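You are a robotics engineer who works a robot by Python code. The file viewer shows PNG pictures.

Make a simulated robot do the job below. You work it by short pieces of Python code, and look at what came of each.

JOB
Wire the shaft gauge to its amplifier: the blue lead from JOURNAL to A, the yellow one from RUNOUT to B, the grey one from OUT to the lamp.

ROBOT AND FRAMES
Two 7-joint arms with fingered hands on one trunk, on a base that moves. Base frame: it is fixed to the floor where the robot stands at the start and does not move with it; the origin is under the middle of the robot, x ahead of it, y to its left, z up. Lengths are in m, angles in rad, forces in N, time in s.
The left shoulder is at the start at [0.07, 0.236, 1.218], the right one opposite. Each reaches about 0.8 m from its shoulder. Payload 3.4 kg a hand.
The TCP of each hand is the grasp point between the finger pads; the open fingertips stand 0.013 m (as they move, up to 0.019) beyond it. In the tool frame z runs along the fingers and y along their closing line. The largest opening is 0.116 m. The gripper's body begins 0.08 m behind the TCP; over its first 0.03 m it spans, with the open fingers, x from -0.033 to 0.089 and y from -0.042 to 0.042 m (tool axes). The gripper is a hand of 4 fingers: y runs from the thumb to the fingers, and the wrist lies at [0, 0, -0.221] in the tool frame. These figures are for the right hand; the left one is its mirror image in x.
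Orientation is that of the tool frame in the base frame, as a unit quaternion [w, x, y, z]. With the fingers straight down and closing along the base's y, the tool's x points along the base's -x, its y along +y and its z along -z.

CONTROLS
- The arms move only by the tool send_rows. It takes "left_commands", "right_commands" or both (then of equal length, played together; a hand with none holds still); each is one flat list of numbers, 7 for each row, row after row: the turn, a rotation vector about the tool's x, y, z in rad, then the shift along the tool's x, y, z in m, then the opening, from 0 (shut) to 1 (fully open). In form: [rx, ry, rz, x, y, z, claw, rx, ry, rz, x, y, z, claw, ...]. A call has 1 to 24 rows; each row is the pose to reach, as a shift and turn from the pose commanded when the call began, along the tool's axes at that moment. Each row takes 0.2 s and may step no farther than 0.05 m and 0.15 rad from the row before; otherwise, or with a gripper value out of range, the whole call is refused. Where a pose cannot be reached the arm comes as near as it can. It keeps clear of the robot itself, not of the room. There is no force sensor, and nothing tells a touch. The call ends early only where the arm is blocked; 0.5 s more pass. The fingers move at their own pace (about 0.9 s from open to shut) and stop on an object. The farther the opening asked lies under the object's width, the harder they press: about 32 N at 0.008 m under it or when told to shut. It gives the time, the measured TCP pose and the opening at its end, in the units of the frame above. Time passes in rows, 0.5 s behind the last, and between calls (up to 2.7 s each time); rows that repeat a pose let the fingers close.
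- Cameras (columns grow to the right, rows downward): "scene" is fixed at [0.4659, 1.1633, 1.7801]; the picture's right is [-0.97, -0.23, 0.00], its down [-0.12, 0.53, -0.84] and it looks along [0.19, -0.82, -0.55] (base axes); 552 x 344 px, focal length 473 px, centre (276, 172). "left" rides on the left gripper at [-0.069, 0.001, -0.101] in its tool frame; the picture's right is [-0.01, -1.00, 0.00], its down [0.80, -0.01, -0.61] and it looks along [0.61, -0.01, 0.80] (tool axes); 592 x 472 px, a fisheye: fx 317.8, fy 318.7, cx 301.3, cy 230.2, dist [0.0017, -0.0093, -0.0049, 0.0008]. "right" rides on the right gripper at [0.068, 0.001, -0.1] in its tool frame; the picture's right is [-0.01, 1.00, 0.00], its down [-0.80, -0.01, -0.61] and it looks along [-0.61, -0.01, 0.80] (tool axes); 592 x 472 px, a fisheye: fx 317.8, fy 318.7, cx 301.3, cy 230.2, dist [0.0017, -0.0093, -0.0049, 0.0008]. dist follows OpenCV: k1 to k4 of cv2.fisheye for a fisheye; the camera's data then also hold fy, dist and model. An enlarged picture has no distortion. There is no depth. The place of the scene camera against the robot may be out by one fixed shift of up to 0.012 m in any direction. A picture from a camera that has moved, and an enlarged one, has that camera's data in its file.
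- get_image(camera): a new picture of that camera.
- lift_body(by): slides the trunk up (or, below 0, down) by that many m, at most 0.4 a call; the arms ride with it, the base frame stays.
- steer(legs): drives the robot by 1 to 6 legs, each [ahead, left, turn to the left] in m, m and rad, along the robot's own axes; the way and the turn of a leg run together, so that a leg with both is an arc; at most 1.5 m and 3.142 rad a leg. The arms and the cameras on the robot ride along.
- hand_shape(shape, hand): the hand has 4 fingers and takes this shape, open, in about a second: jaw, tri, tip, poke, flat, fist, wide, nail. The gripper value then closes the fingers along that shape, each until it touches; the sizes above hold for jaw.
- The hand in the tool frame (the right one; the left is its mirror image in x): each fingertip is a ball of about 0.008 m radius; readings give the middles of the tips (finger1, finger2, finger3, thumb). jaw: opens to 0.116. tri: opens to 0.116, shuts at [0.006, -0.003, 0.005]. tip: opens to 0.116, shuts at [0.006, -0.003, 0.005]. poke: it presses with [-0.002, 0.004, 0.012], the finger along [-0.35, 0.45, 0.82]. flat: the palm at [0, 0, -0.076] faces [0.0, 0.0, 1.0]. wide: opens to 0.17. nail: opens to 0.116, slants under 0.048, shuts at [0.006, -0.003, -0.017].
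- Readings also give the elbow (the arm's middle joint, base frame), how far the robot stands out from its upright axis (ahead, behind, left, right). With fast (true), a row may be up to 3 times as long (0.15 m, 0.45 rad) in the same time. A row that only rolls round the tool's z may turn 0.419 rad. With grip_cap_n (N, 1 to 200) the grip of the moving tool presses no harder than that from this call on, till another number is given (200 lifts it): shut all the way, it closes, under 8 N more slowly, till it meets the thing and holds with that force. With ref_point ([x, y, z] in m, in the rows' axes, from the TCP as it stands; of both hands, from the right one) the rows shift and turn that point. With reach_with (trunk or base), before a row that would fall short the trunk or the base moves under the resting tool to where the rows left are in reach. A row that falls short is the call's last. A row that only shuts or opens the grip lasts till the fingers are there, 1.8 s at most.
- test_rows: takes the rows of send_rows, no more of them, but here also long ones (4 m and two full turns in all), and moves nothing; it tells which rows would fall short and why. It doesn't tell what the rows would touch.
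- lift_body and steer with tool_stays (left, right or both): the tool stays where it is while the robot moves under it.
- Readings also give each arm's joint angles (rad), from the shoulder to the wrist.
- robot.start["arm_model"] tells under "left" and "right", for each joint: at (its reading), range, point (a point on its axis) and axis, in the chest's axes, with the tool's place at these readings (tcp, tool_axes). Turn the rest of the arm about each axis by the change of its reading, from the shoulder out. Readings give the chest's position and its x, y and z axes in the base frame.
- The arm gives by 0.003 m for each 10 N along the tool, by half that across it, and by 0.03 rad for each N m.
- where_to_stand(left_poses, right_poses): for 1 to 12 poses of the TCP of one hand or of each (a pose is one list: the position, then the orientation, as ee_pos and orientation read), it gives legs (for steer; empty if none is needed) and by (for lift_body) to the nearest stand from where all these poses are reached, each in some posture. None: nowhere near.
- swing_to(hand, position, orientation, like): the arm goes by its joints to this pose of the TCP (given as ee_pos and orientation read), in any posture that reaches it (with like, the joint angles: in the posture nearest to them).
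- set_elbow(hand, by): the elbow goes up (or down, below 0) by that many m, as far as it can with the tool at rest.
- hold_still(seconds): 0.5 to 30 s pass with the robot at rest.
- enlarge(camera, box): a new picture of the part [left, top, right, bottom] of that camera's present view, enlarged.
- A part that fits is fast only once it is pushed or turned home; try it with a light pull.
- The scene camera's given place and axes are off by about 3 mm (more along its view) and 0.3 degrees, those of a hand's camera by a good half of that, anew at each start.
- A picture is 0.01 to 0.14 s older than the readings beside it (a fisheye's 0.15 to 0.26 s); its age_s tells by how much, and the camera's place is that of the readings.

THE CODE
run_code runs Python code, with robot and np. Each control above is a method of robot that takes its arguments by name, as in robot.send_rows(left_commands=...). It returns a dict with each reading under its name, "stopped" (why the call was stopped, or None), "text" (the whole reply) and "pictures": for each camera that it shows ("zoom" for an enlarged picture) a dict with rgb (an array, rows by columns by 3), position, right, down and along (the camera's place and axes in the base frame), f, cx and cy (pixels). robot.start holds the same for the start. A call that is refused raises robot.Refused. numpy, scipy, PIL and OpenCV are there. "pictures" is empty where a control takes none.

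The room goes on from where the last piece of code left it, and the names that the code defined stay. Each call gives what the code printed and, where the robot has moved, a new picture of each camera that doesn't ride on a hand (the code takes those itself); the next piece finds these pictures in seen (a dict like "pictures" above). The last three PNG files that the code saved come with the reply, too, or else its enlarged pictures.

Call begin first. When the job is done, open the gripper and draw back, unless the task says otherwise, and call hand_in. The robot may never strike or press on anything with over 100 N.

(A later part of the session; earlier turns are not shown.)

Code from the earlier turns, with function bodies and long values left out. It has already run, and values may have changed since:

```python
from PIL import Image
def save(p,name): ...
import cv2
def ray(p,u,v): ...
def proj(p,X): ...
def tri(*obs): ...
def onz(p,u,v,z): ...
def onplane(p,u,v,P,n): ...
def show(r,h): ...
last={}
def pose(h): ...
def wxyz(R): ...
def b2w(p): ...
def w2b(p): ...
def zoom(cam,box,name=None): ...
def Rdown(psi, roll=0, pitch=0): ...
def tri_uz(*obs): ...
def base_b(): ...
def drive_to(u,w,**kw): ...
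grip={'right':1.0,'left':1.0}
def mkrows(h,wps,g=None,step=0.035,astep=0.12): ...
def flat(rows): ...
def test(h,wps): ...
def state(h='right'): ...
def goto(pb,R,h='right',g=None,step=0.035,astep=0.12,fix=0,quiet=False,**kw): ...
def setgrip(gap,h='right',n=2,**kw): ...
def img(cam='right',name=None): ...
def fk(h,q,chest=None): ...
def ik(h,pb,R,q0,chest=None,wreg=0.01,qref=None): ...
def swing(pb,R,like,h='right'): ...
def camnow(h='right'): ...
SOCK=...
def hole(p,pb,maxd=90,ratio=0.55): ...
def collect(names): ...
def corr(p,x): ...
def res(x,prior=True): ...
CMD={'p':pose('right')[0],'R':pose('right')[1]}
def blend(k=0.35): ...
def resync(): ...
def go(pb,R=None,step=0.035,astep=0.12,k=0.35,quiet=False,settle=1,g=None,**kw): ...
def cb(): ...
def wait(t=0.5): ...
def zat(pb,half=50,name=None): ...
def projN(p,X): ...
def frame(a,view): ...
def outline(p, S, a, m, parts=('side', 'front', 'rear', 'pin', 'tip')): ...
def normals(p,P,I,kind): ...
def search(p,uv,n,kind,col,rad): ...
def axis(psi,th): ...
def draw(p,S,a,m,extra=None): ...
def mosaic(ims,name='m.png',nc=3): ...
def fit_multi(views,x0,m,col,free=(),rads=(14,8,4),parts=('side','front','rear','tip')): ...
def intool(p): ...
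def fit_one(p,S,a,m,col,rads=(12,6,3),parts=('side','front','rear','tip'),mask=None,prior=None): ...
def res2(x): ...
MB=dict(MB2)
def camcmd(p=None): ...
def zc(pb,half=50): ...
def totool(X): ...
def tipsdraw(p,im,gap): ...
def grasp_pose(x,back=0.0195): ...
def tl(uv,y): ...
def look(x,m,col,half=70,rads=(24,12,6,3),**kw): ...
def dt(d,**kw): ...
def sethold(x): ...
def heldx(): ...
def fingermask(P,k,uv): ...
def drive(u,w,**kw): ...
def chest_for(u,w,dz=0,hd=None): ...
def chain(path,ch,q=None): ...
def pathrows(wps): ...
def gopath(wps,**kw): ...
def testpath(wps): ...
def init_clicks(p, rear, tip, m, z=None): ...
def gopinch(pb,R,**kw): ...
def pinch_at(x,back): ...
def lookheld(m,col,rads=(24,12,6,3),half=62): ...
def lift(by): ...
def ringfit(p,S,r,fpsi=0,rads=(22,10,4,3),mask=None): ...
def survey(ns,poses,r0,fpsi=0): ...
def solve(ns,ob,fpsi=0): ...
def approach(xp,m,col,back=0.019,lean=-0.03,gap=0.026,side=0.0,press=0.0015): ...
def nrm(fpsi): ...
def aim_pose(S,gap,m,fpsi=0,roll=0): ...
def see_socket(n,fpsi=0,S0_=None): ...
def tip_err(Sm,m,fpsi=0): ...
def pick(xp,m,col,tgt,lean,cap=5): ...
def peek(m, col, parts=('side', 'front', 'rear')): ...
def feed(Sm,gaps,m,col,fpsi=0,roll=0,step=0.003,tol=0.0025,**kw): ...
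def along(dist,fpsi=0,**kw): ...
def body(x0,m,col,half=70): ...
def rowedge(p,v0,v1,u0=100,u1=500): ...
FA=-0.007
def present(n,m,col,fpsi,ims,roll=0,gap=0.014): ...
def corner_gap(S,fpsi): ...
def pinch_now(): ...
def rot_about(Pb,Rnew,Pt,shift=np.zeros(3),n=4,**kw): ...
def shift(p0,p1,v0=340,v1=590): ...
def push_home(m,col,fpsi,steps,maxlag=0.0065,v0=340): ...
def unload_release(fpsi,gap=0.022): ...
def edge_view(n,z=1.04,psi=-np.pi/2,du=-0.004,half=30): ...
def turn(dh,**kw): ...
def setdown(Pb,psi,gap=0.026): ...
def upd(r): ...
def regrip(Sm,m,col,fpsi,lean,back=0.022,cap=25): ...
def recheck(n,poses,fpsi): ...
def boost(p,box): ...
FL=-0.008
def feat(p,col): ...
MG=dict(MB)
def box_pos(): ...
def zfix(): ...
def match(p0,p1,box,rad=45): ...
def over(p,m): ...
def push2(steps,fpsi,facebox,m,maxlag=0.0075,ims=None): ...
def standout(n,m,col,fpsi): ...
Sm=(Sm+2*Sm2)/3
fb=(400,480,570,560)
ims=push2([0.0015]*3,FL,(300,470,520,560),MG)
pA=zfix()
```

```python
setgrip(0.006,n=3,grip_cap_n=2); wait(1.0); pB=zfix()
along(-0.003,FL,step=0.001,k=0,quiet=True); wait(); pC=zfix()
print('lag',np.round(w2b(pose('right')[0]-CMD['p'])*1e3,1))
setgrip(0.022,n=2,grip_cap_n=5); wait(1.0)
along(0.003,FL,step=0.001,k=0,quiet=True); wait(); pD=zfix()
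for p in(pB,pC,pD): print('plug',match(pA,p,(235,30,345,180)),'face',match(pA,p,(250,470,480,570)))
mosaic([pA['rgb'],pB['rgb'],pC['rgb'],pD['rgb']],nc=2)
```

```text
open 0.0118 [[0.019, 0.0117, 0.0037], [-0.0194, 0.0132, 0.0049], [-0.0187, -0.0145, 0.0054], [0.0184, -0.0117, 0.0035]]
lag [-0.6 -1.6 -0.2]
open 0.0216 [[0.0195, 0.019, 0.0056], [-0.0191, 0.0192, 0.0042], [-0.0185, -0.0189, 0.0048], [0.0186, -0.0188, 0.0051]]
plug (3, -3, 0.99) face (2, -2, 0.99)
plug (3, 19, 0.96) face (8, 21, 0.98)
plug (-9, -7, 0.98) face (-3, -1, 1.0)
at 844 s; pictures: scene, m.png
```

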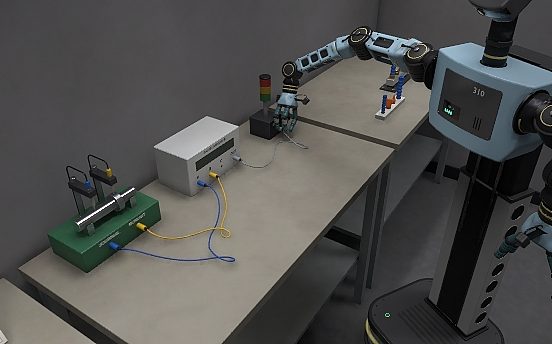

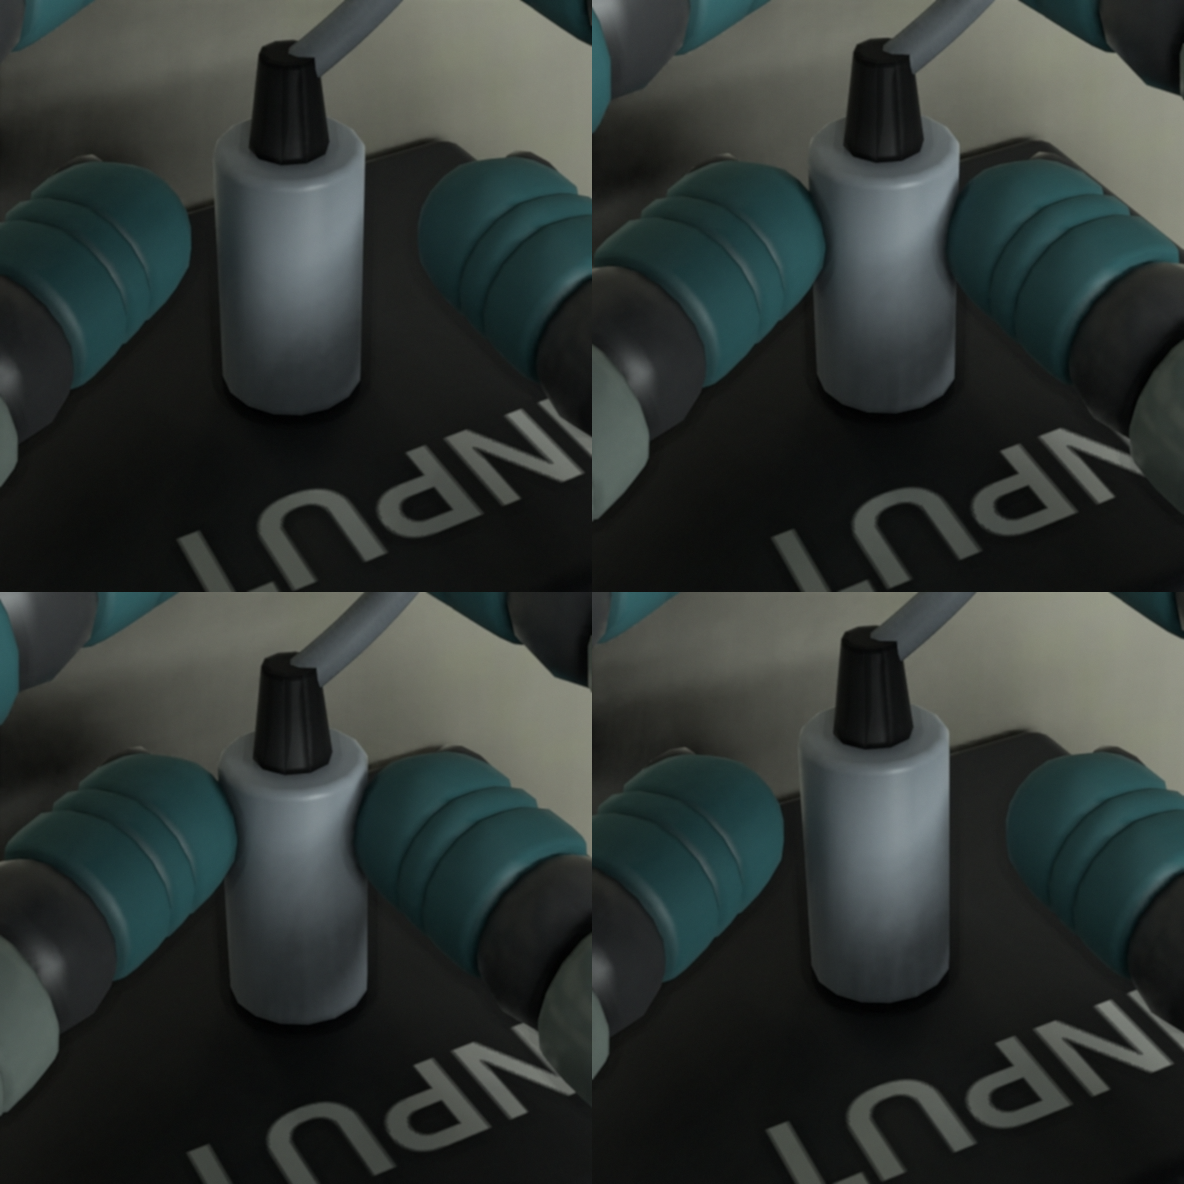

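```python
up_=w2b(CMD['R'].apply([0,0,-1.])); print(up_)
go(cb()+up_*0.03+np.array([-0.004,0,0]),step=0.005,k=0); wait()
p1=img('right')
go(cb()+np.array([-0.03,0,0.03]),step=0.01,k=0); wait()
p2=img('right')
mosaic([p1['rgb'],p2['rgb']],nc=2)
```

```text
[ 0.1088 -0.4368  0.8929]
at [ 0.916  -0.1637  0.9266] err mm [-1.4 -0.6 -0.2] rot [-0.003  0.    -0.002] open 0.0217
at [ 0.8868 -0.1631  0.9573] err mm [-0.6  0.   0.5] rot [-0.003 -0.002 -0.002] open 0.0217
at 848 s; pictures: scene, m.png
```

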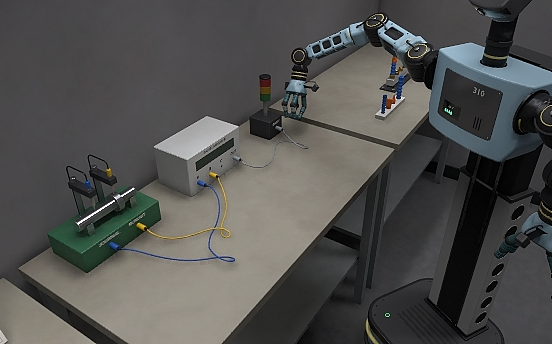

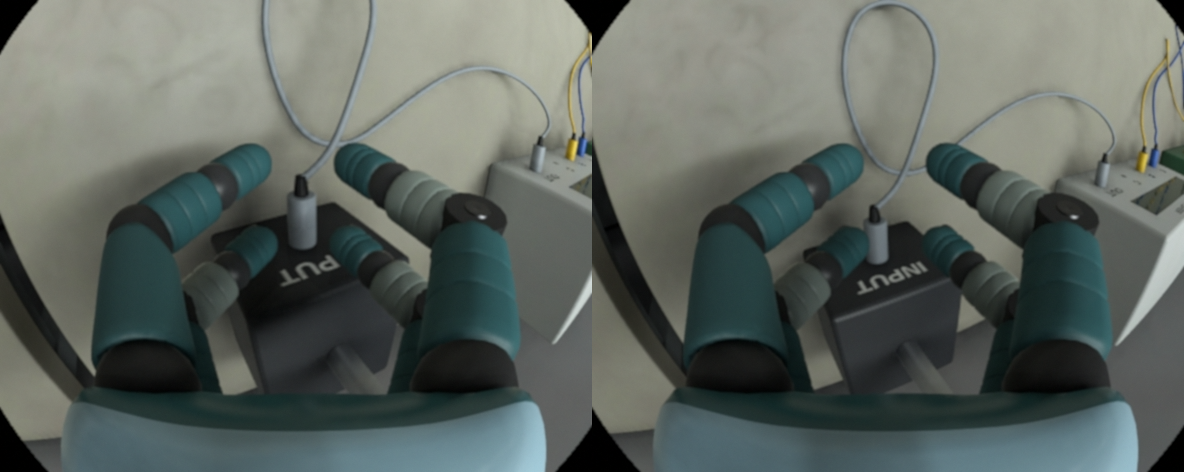

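```python
go([0.86,-0.15,1.0],Rdown(0),step=0.015,k=0); wait()
setgrip(0.07,n=2)
print(testpath([([0.86,-0.12,1.02],Rdown(-1.2),9),([0.89,-0.10,1.02],Rdown(-2.4),9)]))
```

```text
at [ 0.8599 -0.1492  1.0024] err mm [-0.1  0.8  2.4] rot [ 0.    -0.002 -0.003] open 0.0222
open 0.0705 [[0.0191, 0.0432, 0.0042], [-0.019, 0.0434, 0.0051], [-0.0189, -0.0431, 0.0047], [0.0183, -0.0425, 0.0054]]
every row is in reach
right fingertips at the last pose, as now bent (base frame): [[0.834, -0.434, 1.015], [0.799, -0.448, 1.015], [0.766, -0.369, 1.015], [0.801, -0.354, 1.015]]
at 851 s; pictures: scene
```

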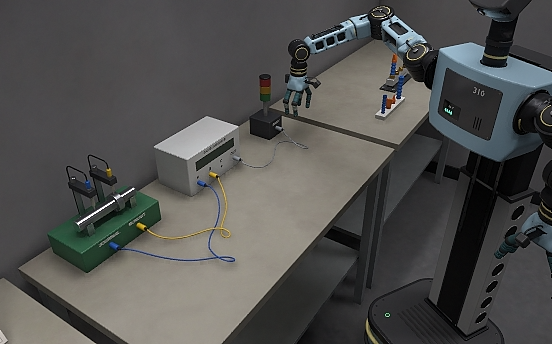

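```python
print(testpath([([0.86,-0.12,1.11],Rdown(-1.2),9),([0.905,-0.10,1.11],Rdown(-2.4),9)]))
go([0.86,-0.12,1.11],Rdown(-1.2),k=0); r=go([0.905,-0.10,1.11],Rdown(-2.4),k=0); wait()
p=standout('L',MG,'grey',FL); print(w2b(p['position']))
p2=img('right')
mosaic([cv2.resize(p['rgb'],(592,592)),np.pad(p2['rgb'],((60,60),(0,0),(0,0)))],nc=2)
```

```text
every row is in reach
right fingertips at the last pose, as now bent (base frame): [[0.848, -0.439, 1.105], [0.813, -0.453, 1.105], [0.78, -0.374, 1.105], [0.815, -0.359, 1.105]]
at [ 0.8588 -0.12    1.1111] err mm [-1.2  0.   1.1] rot [-0.005 -0.002 -0.001] open 0.0706
at [ 0.9028 -0.1006  1.1108] err mm [-2.2 -0.6  0.8] rot [ 0.002  0.004 -0.   ] open 0.0706
L rear face mm [30.75 30.45]
[ 0.9535 -0.0548  1.209 ]
at 857 s; pictures: scene, m.png
```

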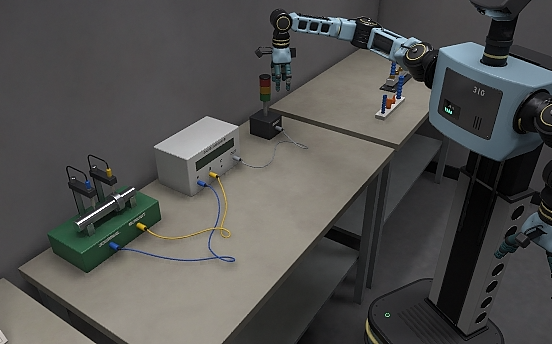

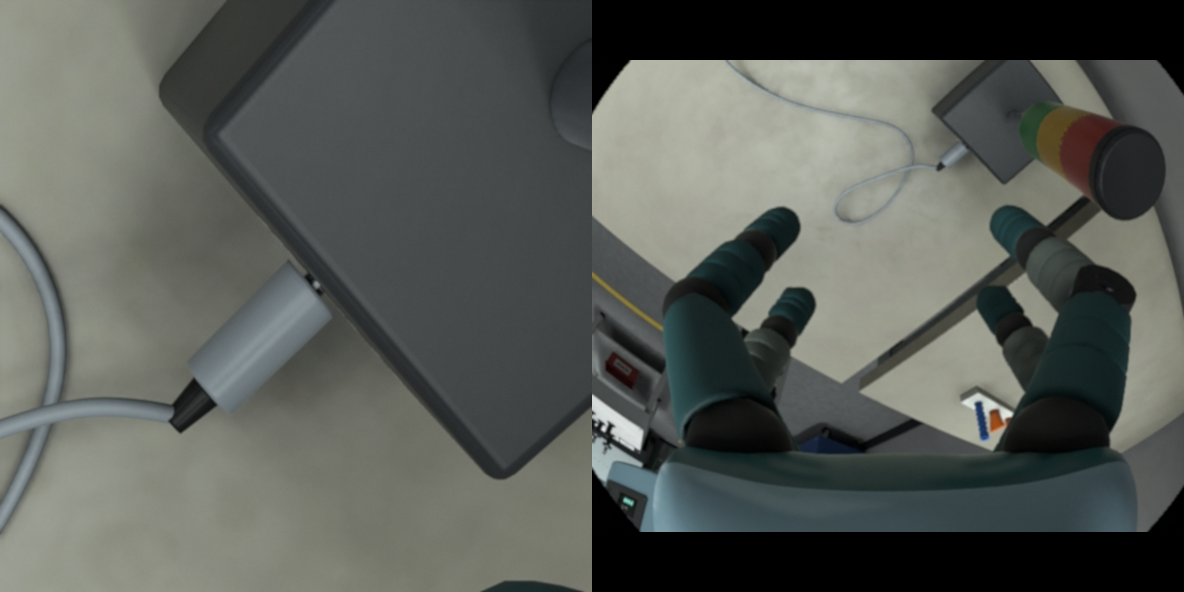

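```python
print(MG,MB,SOCK)
pL=zc(SOCK['L']-[0.004,0,0],half=25)
ims=[pL['rgb']]
for n in ['OUT','B']:
    S=SOCK[n]; go([S[0]-0.0525,S[1]+0.048,1.11],Rdown(-2.4),k=0); wait()
    p=zc(S-[0.004,0,0],half=25); print(n,w2b(p['position'])-S); ims.append(p['rgb'])
    p=standout(n,MG,'grey',FA)
ims.append(p['rgb'])
mosaic([cv2.resize(i,(592,592)) for i in ims],nc=2)
```

```text
{'rb': 0.00733, 'Lb': 0.0284, 'rp': 0.0027, 'Lp': 0.0089, 'c': 0.001} {'rb': np.float64(0.007311676266205236), 'Lb': np.float64(0.028321168321814055), 'rp': 0.003, 'Lp': np.float64(0.029500012213986952), 'c': 0.001} {'A': array([0.9616, 0.3166, 0.8906]), 'B': array([0.9613, 0.2565, 0.8905]), 'C': array([0.9608, 0.1965, 0.8905]), 'OUT': array([0.9598, 0.1262, 0.891 ]), 'J': array([0.9632, 0.6811, 0.8913]), 'R': array([0.9629, 0.5812, 0.891 ]), 'L': array([ 0.9575, -0.1481,  0.8912])}
NOTE: right hand out of reach, approached as far as the arm can: row 8 (row 8: the arm is stretched; short by 0.024 m and 0.0 rad)
at [0.9046 0.1515 1.1126] err mm [ -2.7 -22.7   2.6] rot [-0.001  0.002  0.002] open 0.0707
OUT [-0.0066  0.0706  0.3205]
OUT rear face mm [33.25 33.15]
NOTE: right hand out of reach, approached as far as the arm can: row 1 (row 1: the arm is stretched; short by 0.029 m and 0.0 rad)
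at [0.9052 0.1527 1.1126] err mm [  -3.6 -151.8    2.6] rot [0.    0.    0.002] open 0.0707
B [-0.0077 -0.0586  0.3211]
B rear face mm [32.55 32.65]
at 861 s; pictures: scene, m.png
```

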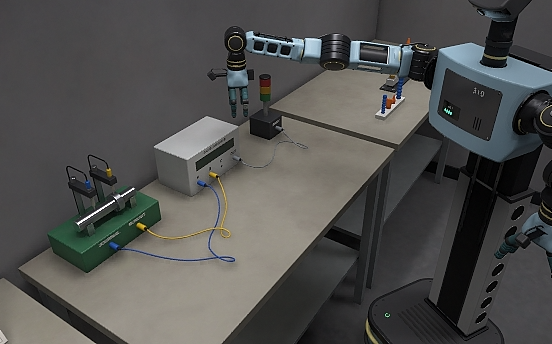

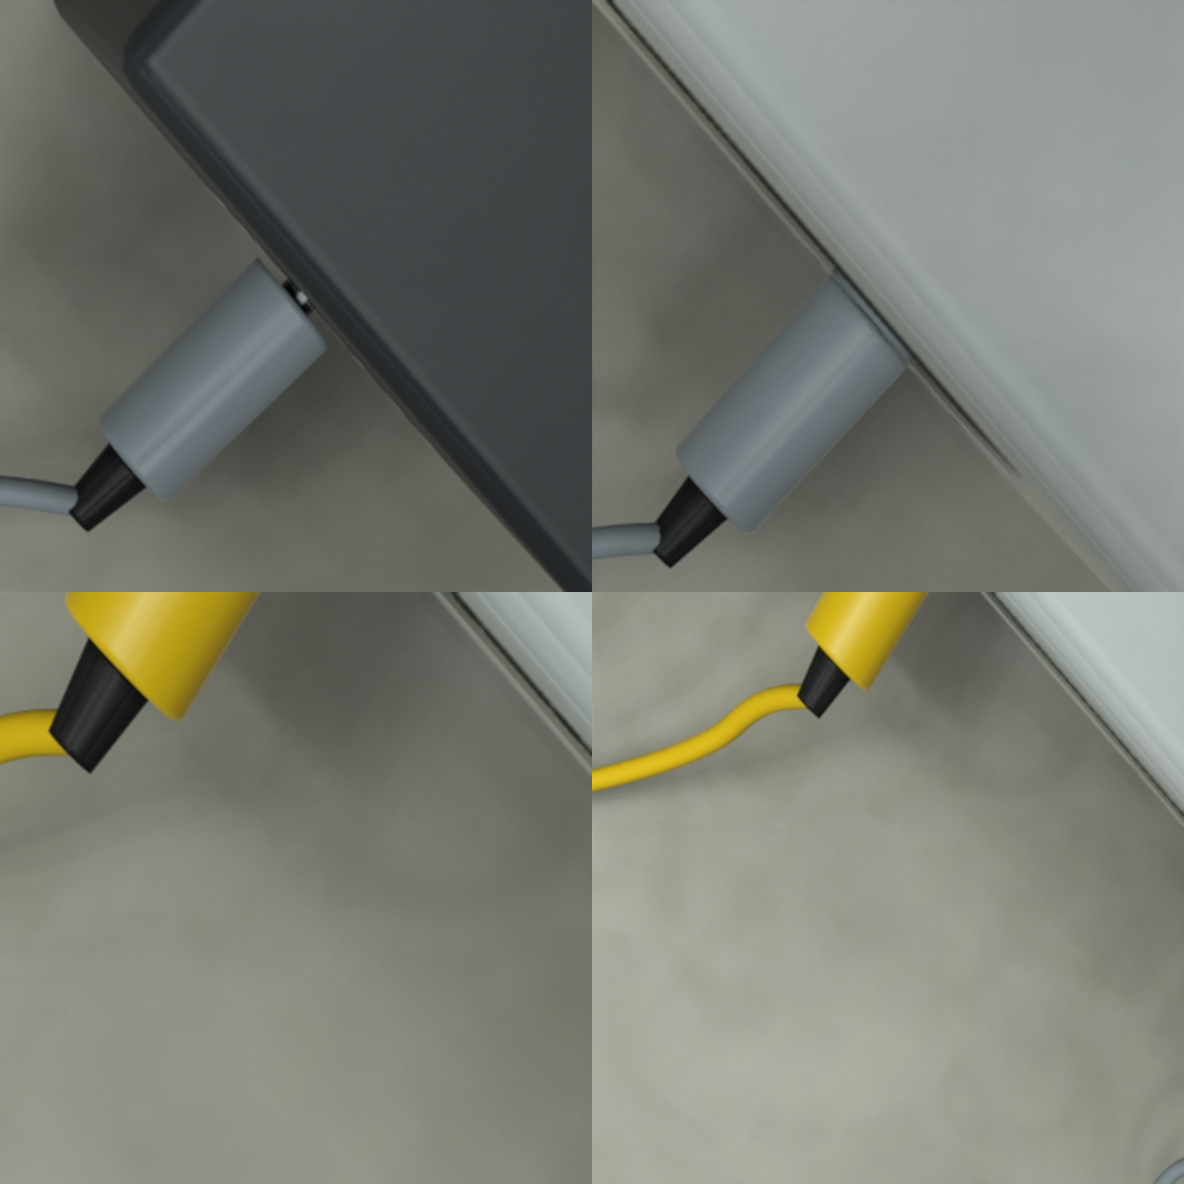

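```python
print(testpath([([0.87,-0.10,1.11],Rdown(-2.8),9),([0.888,-0.10,0.95],Rdown(-2.8),9)]))
setgrip(0.03,n=1)
go([0.87,-0.10,1.11],Rdown(-2.8),k=0); go([0.888,-0.10,0.95],Rdown(-2.8),step=0.02,k=0); wait()
pL=zc(SOCK['L']-[0.004,0,0],half=25); print(w2b(pL['position'])-SOCK['L'])
pL2=zc(SOCK['L']-[0.004,0,0],half=60)
mosaic([cv2.resize(np.clip(255*(i['rgb']/255.)**0.7,0,255).astype(np.uint8),(592,592)) for i in (pL,pL2)],nc=2)
```

```text
every row is in reach
right fingertips at the last pose, as now bent (base frame): [[0.817, -0.445, 0.943], [0.779, -0.444, 0.943], [0.78, -0.358, 0.943], [0.818, -0.359, 0.943]]
open 0.0316 [[0.0194, 0.0219, 0.0044], [-0.0188, 0.0238, 0.0038], [-0.0183, -0.0231, 0.0044], [0.0197, -0.0235, 0.0042]]
at [ 0.8694 -0.0985  1.1079] err mm [-0.6  1.5 -2.1] rot [-0.004 -0.001 -0.003] open 0.0312
at [ 0.8866 -0.1016  0.9489] err mm [-1.4 -1.6 -1.1] rot [-0.006 -0.002 -0.003] open 0.0312
[-0.0073  0.0708  0.1578]
at 867 s; pictures: scene, m.png
```

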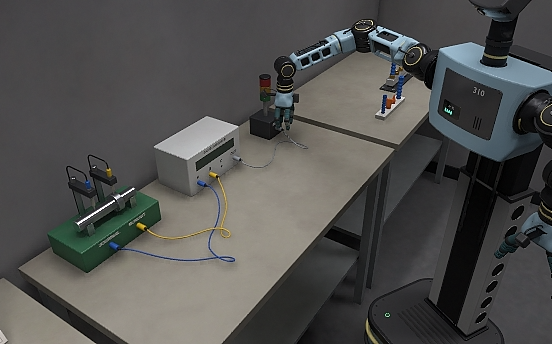

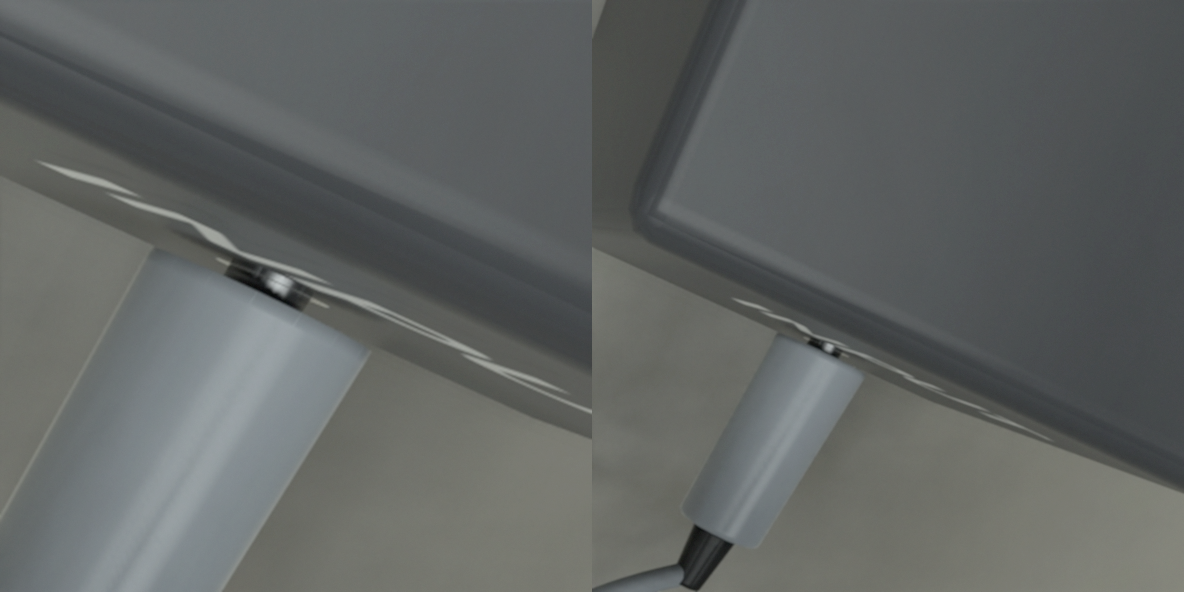

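```python
pbA=np.array([0.9159,-0.1511,0.9011])
_,RA=aim_pose(Sm,0.0,MG,FL,0.45)
up_=w2b(RA.apply([0,0,-1.]))
print(testpath([([0.86,-0.13,1.0],Rdown(-2.8),4),([0.85,-0.16,1.0],Rdown(-1.4),10),(pbA+up_*0.07+[-0.03,0,0],RA,12)]))
go([0.86,-0.13,1.0],Rdown(-2.8),k=0); go([0.85,-0.16,1.0],Rdown(-1.4),k=0); go(pbA+up_*0.07+[-0.03,0,0],RA,k=0)
setgrip(0.024,n=2,grip_cap_n=5)
go(pbA+up_*0.025,RA,step=0.01,k=0); wait()
p=zfix(); Image.fromarray(p['rgb']).save('a.png')
print(w2b(pA['position']),w2b(pD['position']))
```

```text
Traceback (most recent call last):
  File "code115", line 4, in <module>
    print(testpath([([0.86,-0.13,1.0],Rdown(-2.8),4),([0.85,-0.16,1.0],Rdown(-1.4),10),(pbA+up_*0.07+[-0.03,0,0],RA,12)]))
          ~~~~~~~~^^^^^^^^^^^^^^^^^^^^^^^^^^^^^^^^^^^^^^^^^^^^^^^^^^^^^^^^^^^^^^^^^^^^^^^^^^^^^^^^^^^^^^^^^^^^^^^^^^^^^^^
  File "code39", line 14, in testpath
    def testpath(wps): return robot.test_rows(right_commands=flat(pathrows(wps)))['text']
                              ~~~~~~~~~~~~~~~^^^^^^^^^^^^^^^^^^^^^^^^^^^^^^^^^^^^
Refused: commands must be a list of 7 to 168 entries
at 867 s; pictures: none, as the robot has not moved
```

```python
print(testpath([([0.86,-0.13,1.0],Rdown(-2.8),3),([0.85,-0.16,1.0],Rdown(-1.4),8),(pbA+up_*0.07+[-0.03,0,0],RA,8)]))
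go([0.86,-0.13,1.0],Rdown(-2.8),k=0); go([0.85,-0.16,1.0],Rdown(-1.4),k=0); go(pbA+up_*0.07+[-0.03,0,0],RA,k=0)
setgrip(0.024,n=2,grip_cap_n=5)
go(pbA+up_*0.025,RA,step=0.01,k=0); wait()
p=zfix(); Image.fromarray(p['rgb']).save('a.png')
print(w2b(pA['position']),w2b(pD['position']))
```

```text
every row is in reach
right fingertips at the last pose, as now bent (base frame): [[0.766, -0.453, 0.971], [0.801, -0.466, 0.966], [0.785, -0.503, 0.945], [0.749, -0.491, 0.951]]
at [ 0.8599 -0.1298  0.9988] err mm [-0.1  0.2 -1.2] rot [-0.006 -0.002 -0.003] open 0.0312
at [ 0.8485 -0.1615  0.9983] err mm [-1.5 -1.5 -1.7] rot [-0.004 -0.007 -0.005] open 0.0312
at [ 0.8926 -0.182   0.9625] err mm [-0.9 -0.4 -1.1] rot [-0.002  0.003  0.003] open 0.0312
open 0.022 [[0.0179, 0.0185, 0.0035], [-0.0187, 0.0179, 0.0036], [-0.0187, -0.0179, 0.0039], [0.0187, -0.0193, 0.0053]]
at [ 0.9182 -0.162   0.9224] err mm [-0.4 -0.  -1. ] rot [-0.001  0.002  0.002] open 0.0235
[ 0.863  -0.1943  0.996 ] [ 0.863  -0.1943  0.996 ]
at 878 s; pictures: scene, a.png
```

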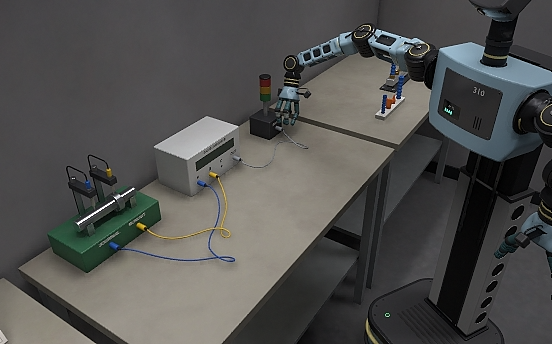

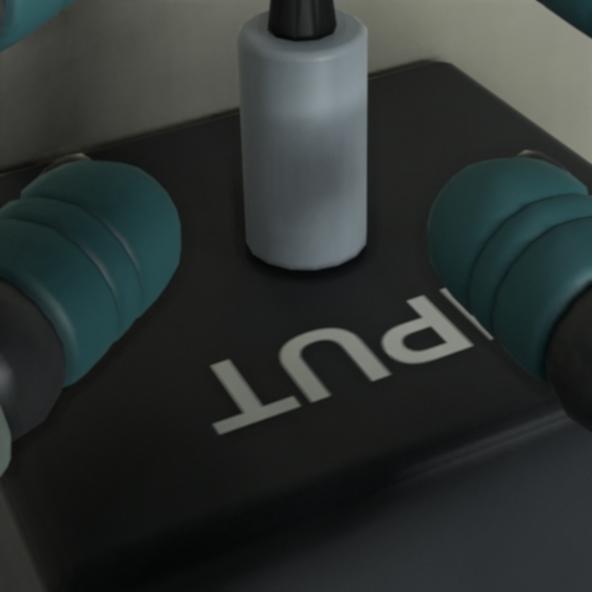

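```python
go(pbA,RA,step=0.004,k=0); wait()
pE=zfix()
for p in(pB,pC,pD,pE): print('rear',match(pA,p,(235,30,345,180)),'front',match(pA,p,(215,370,370,425)),'face',match(pA,p,(250,470,480,570)))
g=lambda i: np.clip(255*(i['rgb']/255.)**0.7,0,255).astype(np.uint8)
mosaic([g(pA),g(pE)],nc=2)
```

```text
at [ 0.9164 -0.1522  0.9001] err mm [ 0.5 -1.1 -1. ] rot [-0.002  0.004  0.003] open 0.0235
rear (3, -3, 0.99) front (2, -2, 0.96) face (2, -2, 0.99)
rear (3, 19, 0.96) front (7, 18, 0.95) face (8, 21, 0.98)
rear (-9, -7, 0.98) front (-4, -4, 0.98) face (-3, -1, 1.0)
rear (19, 11, 0.97) front (21, 12, 0.97) face (24, 15, 0.99)
at 880 s; pictures: scene, m.png
```

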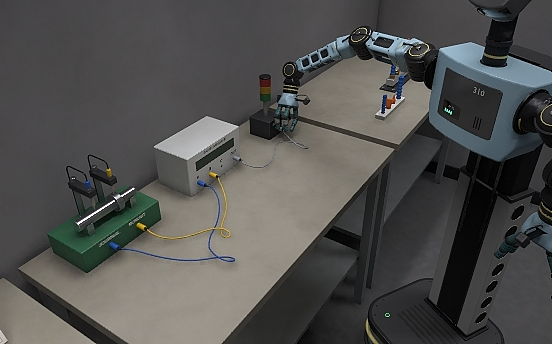

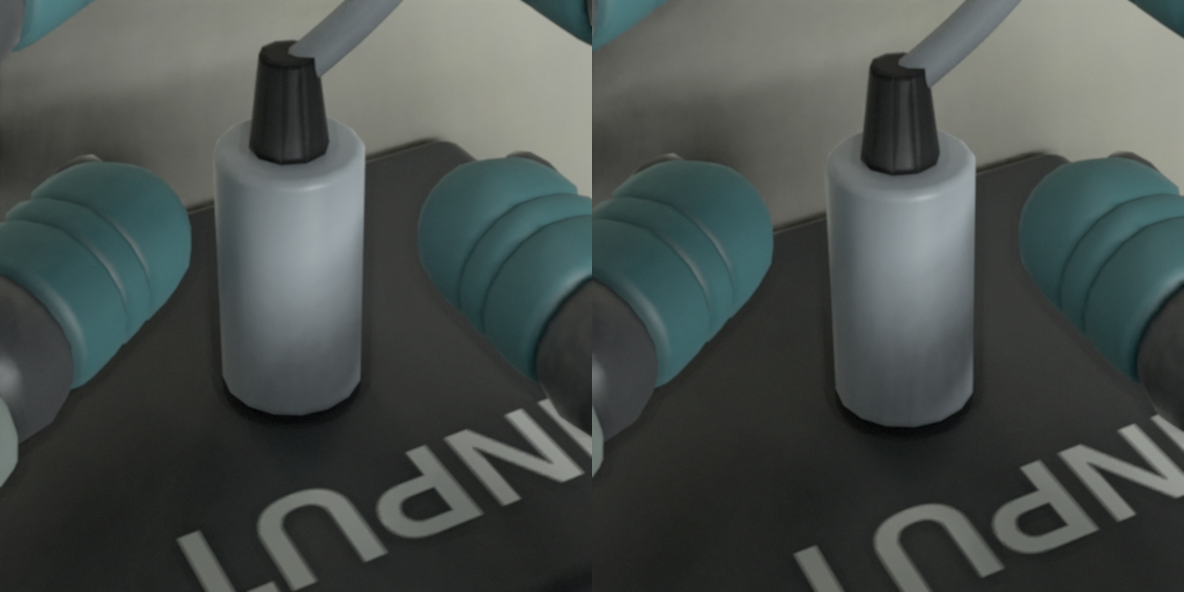

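```python
def rel(p,ref=None):
    ref=pA if ref is None else ref
    a=match(ref,p,(235,370,350,425)); b=match(ref,p,(250,470,480,570)); print('front',a,'face',b,'rel',a[1]-b[1],'lag',np.round(w2b(pose('right')[0]-CMD['p'])*1e3,1))
setgrip(0.004,n=4,grip_cap_n=8); wait(0.5)
upd(robot.send_rows(right_commands=[0,0,0,0,0,0,0.0]*3,grip_cap_n=20)); grip['right']=0.0
p=zfix(); rel(p); ims=[g(p)]
for d in [0.002,0.002,0.0015]:
    along(d,FL,step=0.001,k=0,quiet=True); wait(); p=zfix(); rel(p); ims.append(g(p))
mosaic(ims,nc=2)
```

```text
open 0.0102 [[0.0192, 0.0033, 0.0009], [-0.0187, 0.0131, 0.0039], [-0.0194, -0.0111, 0.0041], [0.02, -0.0092, 0.0022]]
front (20, 12, 0.94) face (24, 15, 0.98) rel -3 lag [ 0.3 -0.9 -1. ]
front (19, 12, 0.94) face (23, 16, 0.98) rel -4 lag [-1.6 -0.9 -1.3]
front (19, 7, 0.94) face (23, 7, 0.98) rel 0 lag [-3.4 -1.4 -0.8]
front (18, 1, 0.9) face (21, -8, 0.97) rel 9 lag [-3.7 -1.8 -0.5]
at 897 s; pictures: scene, m.png
```

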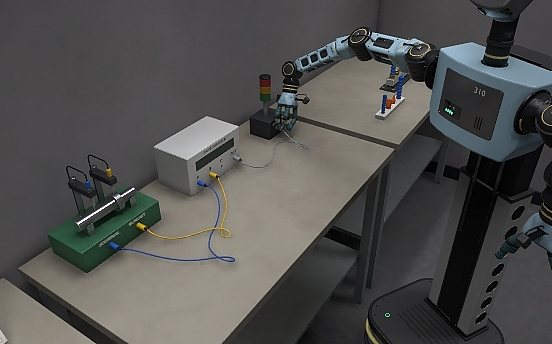

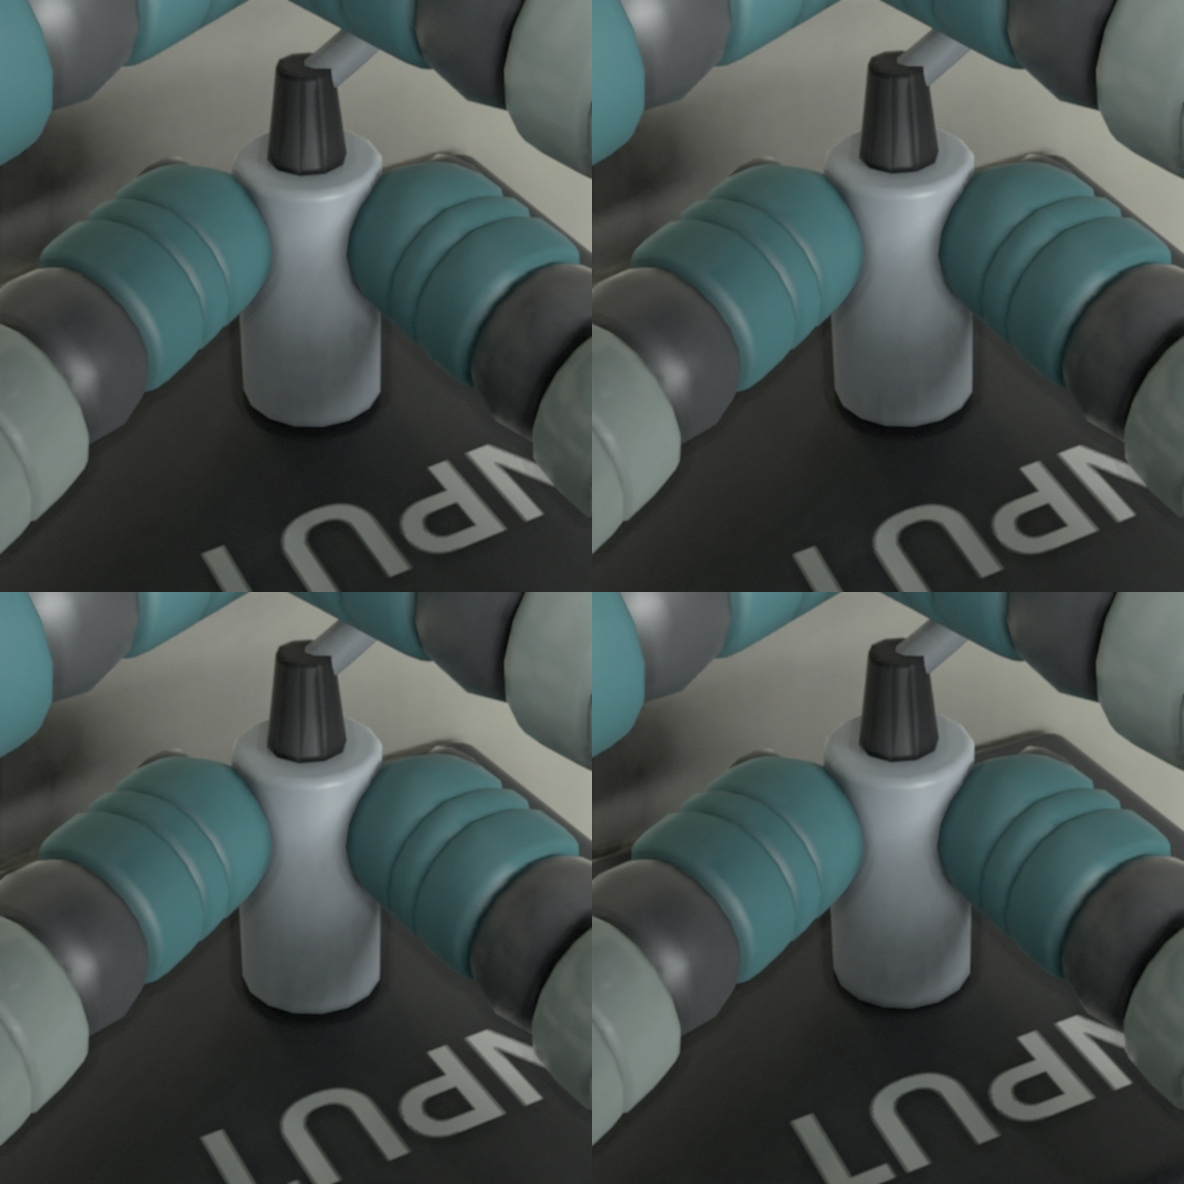

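```python
ims=[ims[-1]]
for d in [0.0012,0.0012]:
    along(d,FL,step=0.001,k=0,quiet=True); wait(); p=zfix(); rel(p); ims.append(g(p))
along(-0.003,FL,step=0.002,k=0,quiet=True); wait(); p=zfix(); rel(p)
setgrip(0.023,n=2,grip_cap_n=5); wait(1.0); pF=zfix(); rel(pF); ims.append(g(pF))
mosaic(ims,nc=2)
```

```text
front (18, -1, 0.88) face (21, -12, 0.97) rel 11 lag [-3.6 -0.7  0.8]
front (17, -2, 0.89) face (20, -12, 0.97) rel 10 lag [-4.6 -0.5  0.8]
front (19, 2, 0.9) face (22, -7, 0.97) rel 9 lag [-2.2 -0.7  0.4]
open 0.0223 [[0.0195, 0.0193, 0.0053], [-0.0194, 0.0201, 0.0045], [-0.0184, -0.0186, 0.0054], [0.0195, -0.0184, 0.0049]]
front (25, -23, 0.94) face (30, -33, 0.99) rel 10 lag [ 0.3 -2.  -2. ]
at 906 s; pictures: scene, m.png
```

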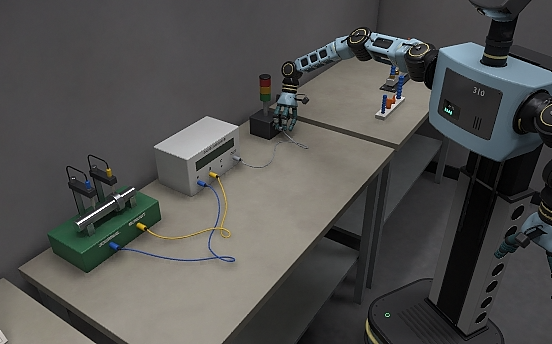

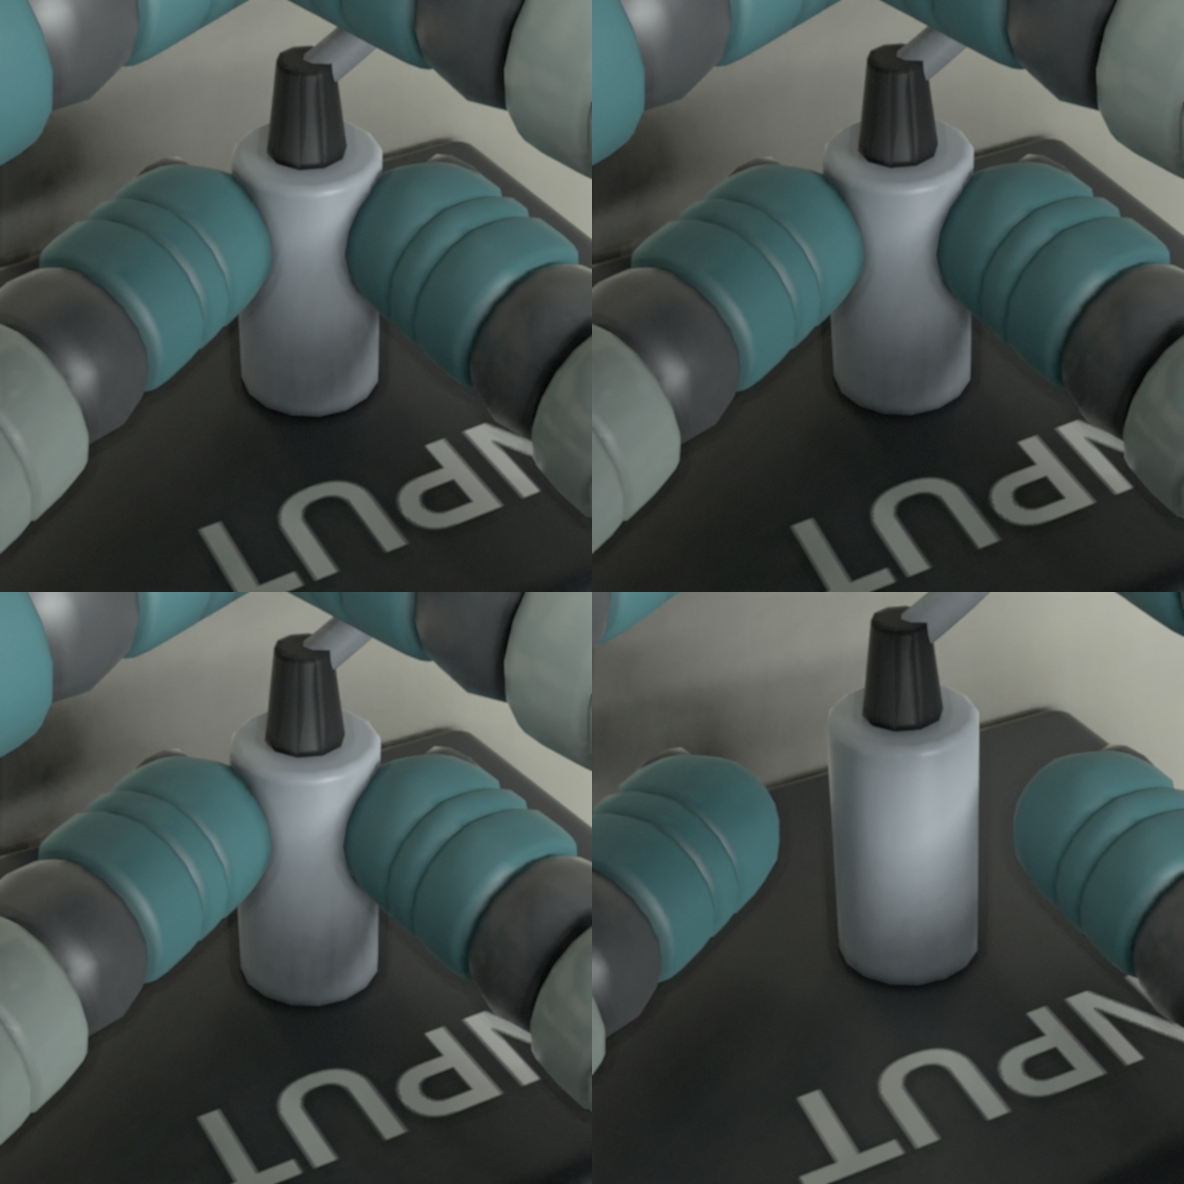

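```python
def rel2(p,ref):
    a=match(ref,p,(255,345,380,405)); b=match(ref,p,(290,440,500,545)); print('front',a,'face',b,'rel',a[1]-b[1],'lag',np.round(w2b(pose('right')[0]-CMD['p'])*1e3,1))
setgrip(0.006,n=3,grip_cap_n=2); wait(1.0); p1=zfix(); rel2(p1,pF)
along(-0.004,FL,step=0.001,k=0,quiet=True); wait(); p2=zfix(); rel2(p2,pF)
setgrip(0.023,n=2,grip_cap_n=5); wait(1.0); p3=zfix(); rel2(p3,pF)
mosaic([g(pF),g(p1),g(p2),g(p3)],nc=2)
```

```text
open 0.0122 [[0.0187, 0.0108, 0.0041], [-0.0193, 0.0138, 0.0045], [-0.0185, -0.0135, 0.0041], [0.0186, -0.0123, 0.0038]]
front (-3, 1, 0.94) face (-2, 1, 0.99) rel 0 lag [ 0.3 -1.7 -1.9]
front (-7, 28, 0.89) face (-6, 32, 0.98) rel -4 lag [-0.3 -0.6  0. ]
open 0.0223 [[0.019, 0.0191, 0.0042], [-0.0182, 0.0198, 0.0052], [-0.0191, -0.0186, 0.0045], [0.0194, -0.0193, 0.0058]]
front (-10, 30, 0.93) face (-10, 35, 0.99) rel -5 lag [-0.  -0.8 -0.8]
at 912 s; pictures: scene, m.png
```

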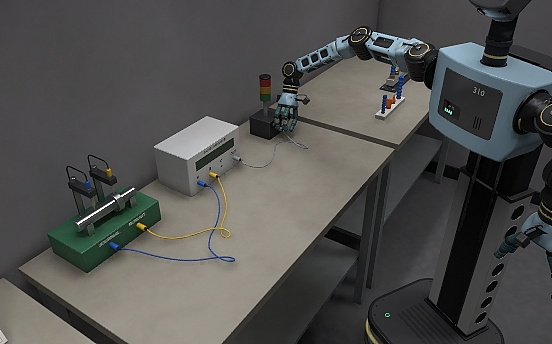

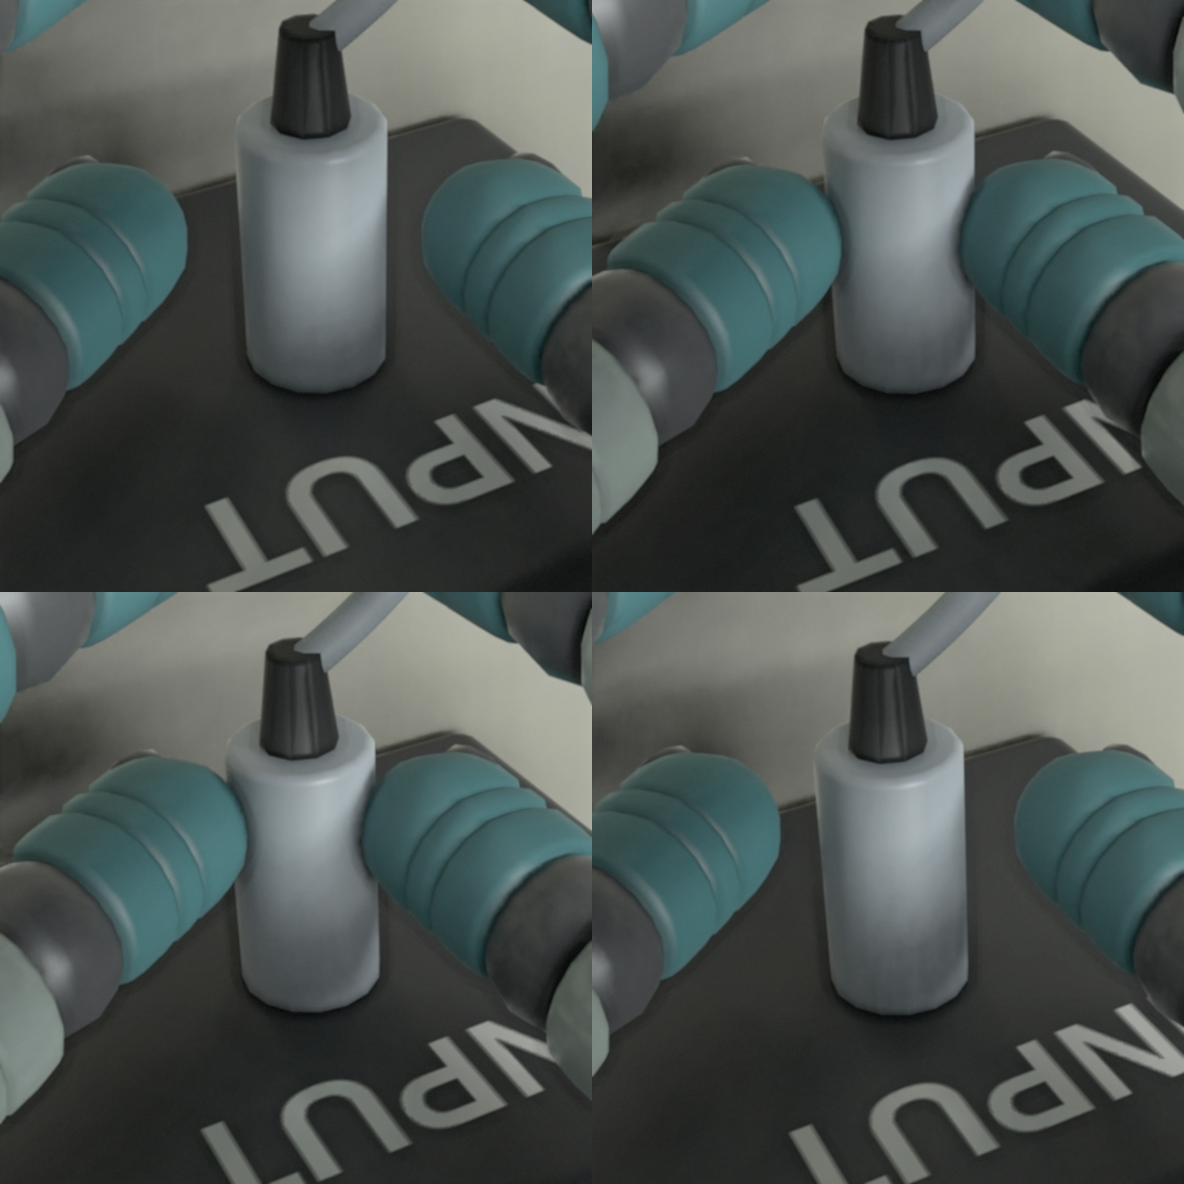

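```python
setgrip(0.004,n=4,grip_cap_n=8); wait(0.5)
upd(robot.send_rows(right_commands=[0,0,0,0,0,0,0.0]*3,grip_cap_n=20)); grip['right']=0.0
p=zfix(); rel(p); ims=[]
for d in [0.003,0.002,0.0015]:
    along(d,FL,step=0.001,k=0,quiet=True); wait(); p=zfix(); rel(p); ims.append(g(p))
along(-0.003,FL,step=0.002,k=0,quiet=True); wait(); p=zfix(); rel(p)
setgrip(0.023,n=2,grip_cap_n=5); wait(1.0); pG=zfix(); rel(pG); rel2(pG,pF); ims.append(g(pG))
mosaic(ims,nc=2)
```

```text
open 0.009 [[0.0189, 0.0057, 0.0016], [-0.0186, 0.0119, 0.0036], [-0.0187, -0.0114, 0.0048], [0.0185, -0.0069, 0.0015]]
front (18, 7, 0.91) face (21, 2, 0.98) rel 5 lag [-0.2 -1.  -0.7]
front (19, 2, 0.9) face (23, -6, 0.98) rel 8 lag [-2.6 -0.9 -0.6]
front (19, -1, 0.9) face (23, -9, 0.98) rel 8 lag [-4.3 -0.9 -0.5]
front (21, -5, 0.89) face (25, -14, 0.98) rel 9 lag [-4.6 -1.7  0. ]
front (20, -2, 0.89) face (25, -12, 0.97) rel 10 lag [-2.1 -1.8  0.2]
open 0.0218 [[0.0191, 0.0192, 0.0037], [-0.0189, 0.02, 0.0045], [-0.0188, -0.0199, 0.0057], [0.0193, -0.0199, 0.0058]]
front (23, -12, 0.94) face (28, -20, 0.99) rel 8 lag [-0.9 -1.7 -1.8]
front (-3, 11, 0.97) face (-2, 13, 1.0) rel -2 lag [-0.9 -1.7 -1.8]
at 929 s; pictures: scene, m.png
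```

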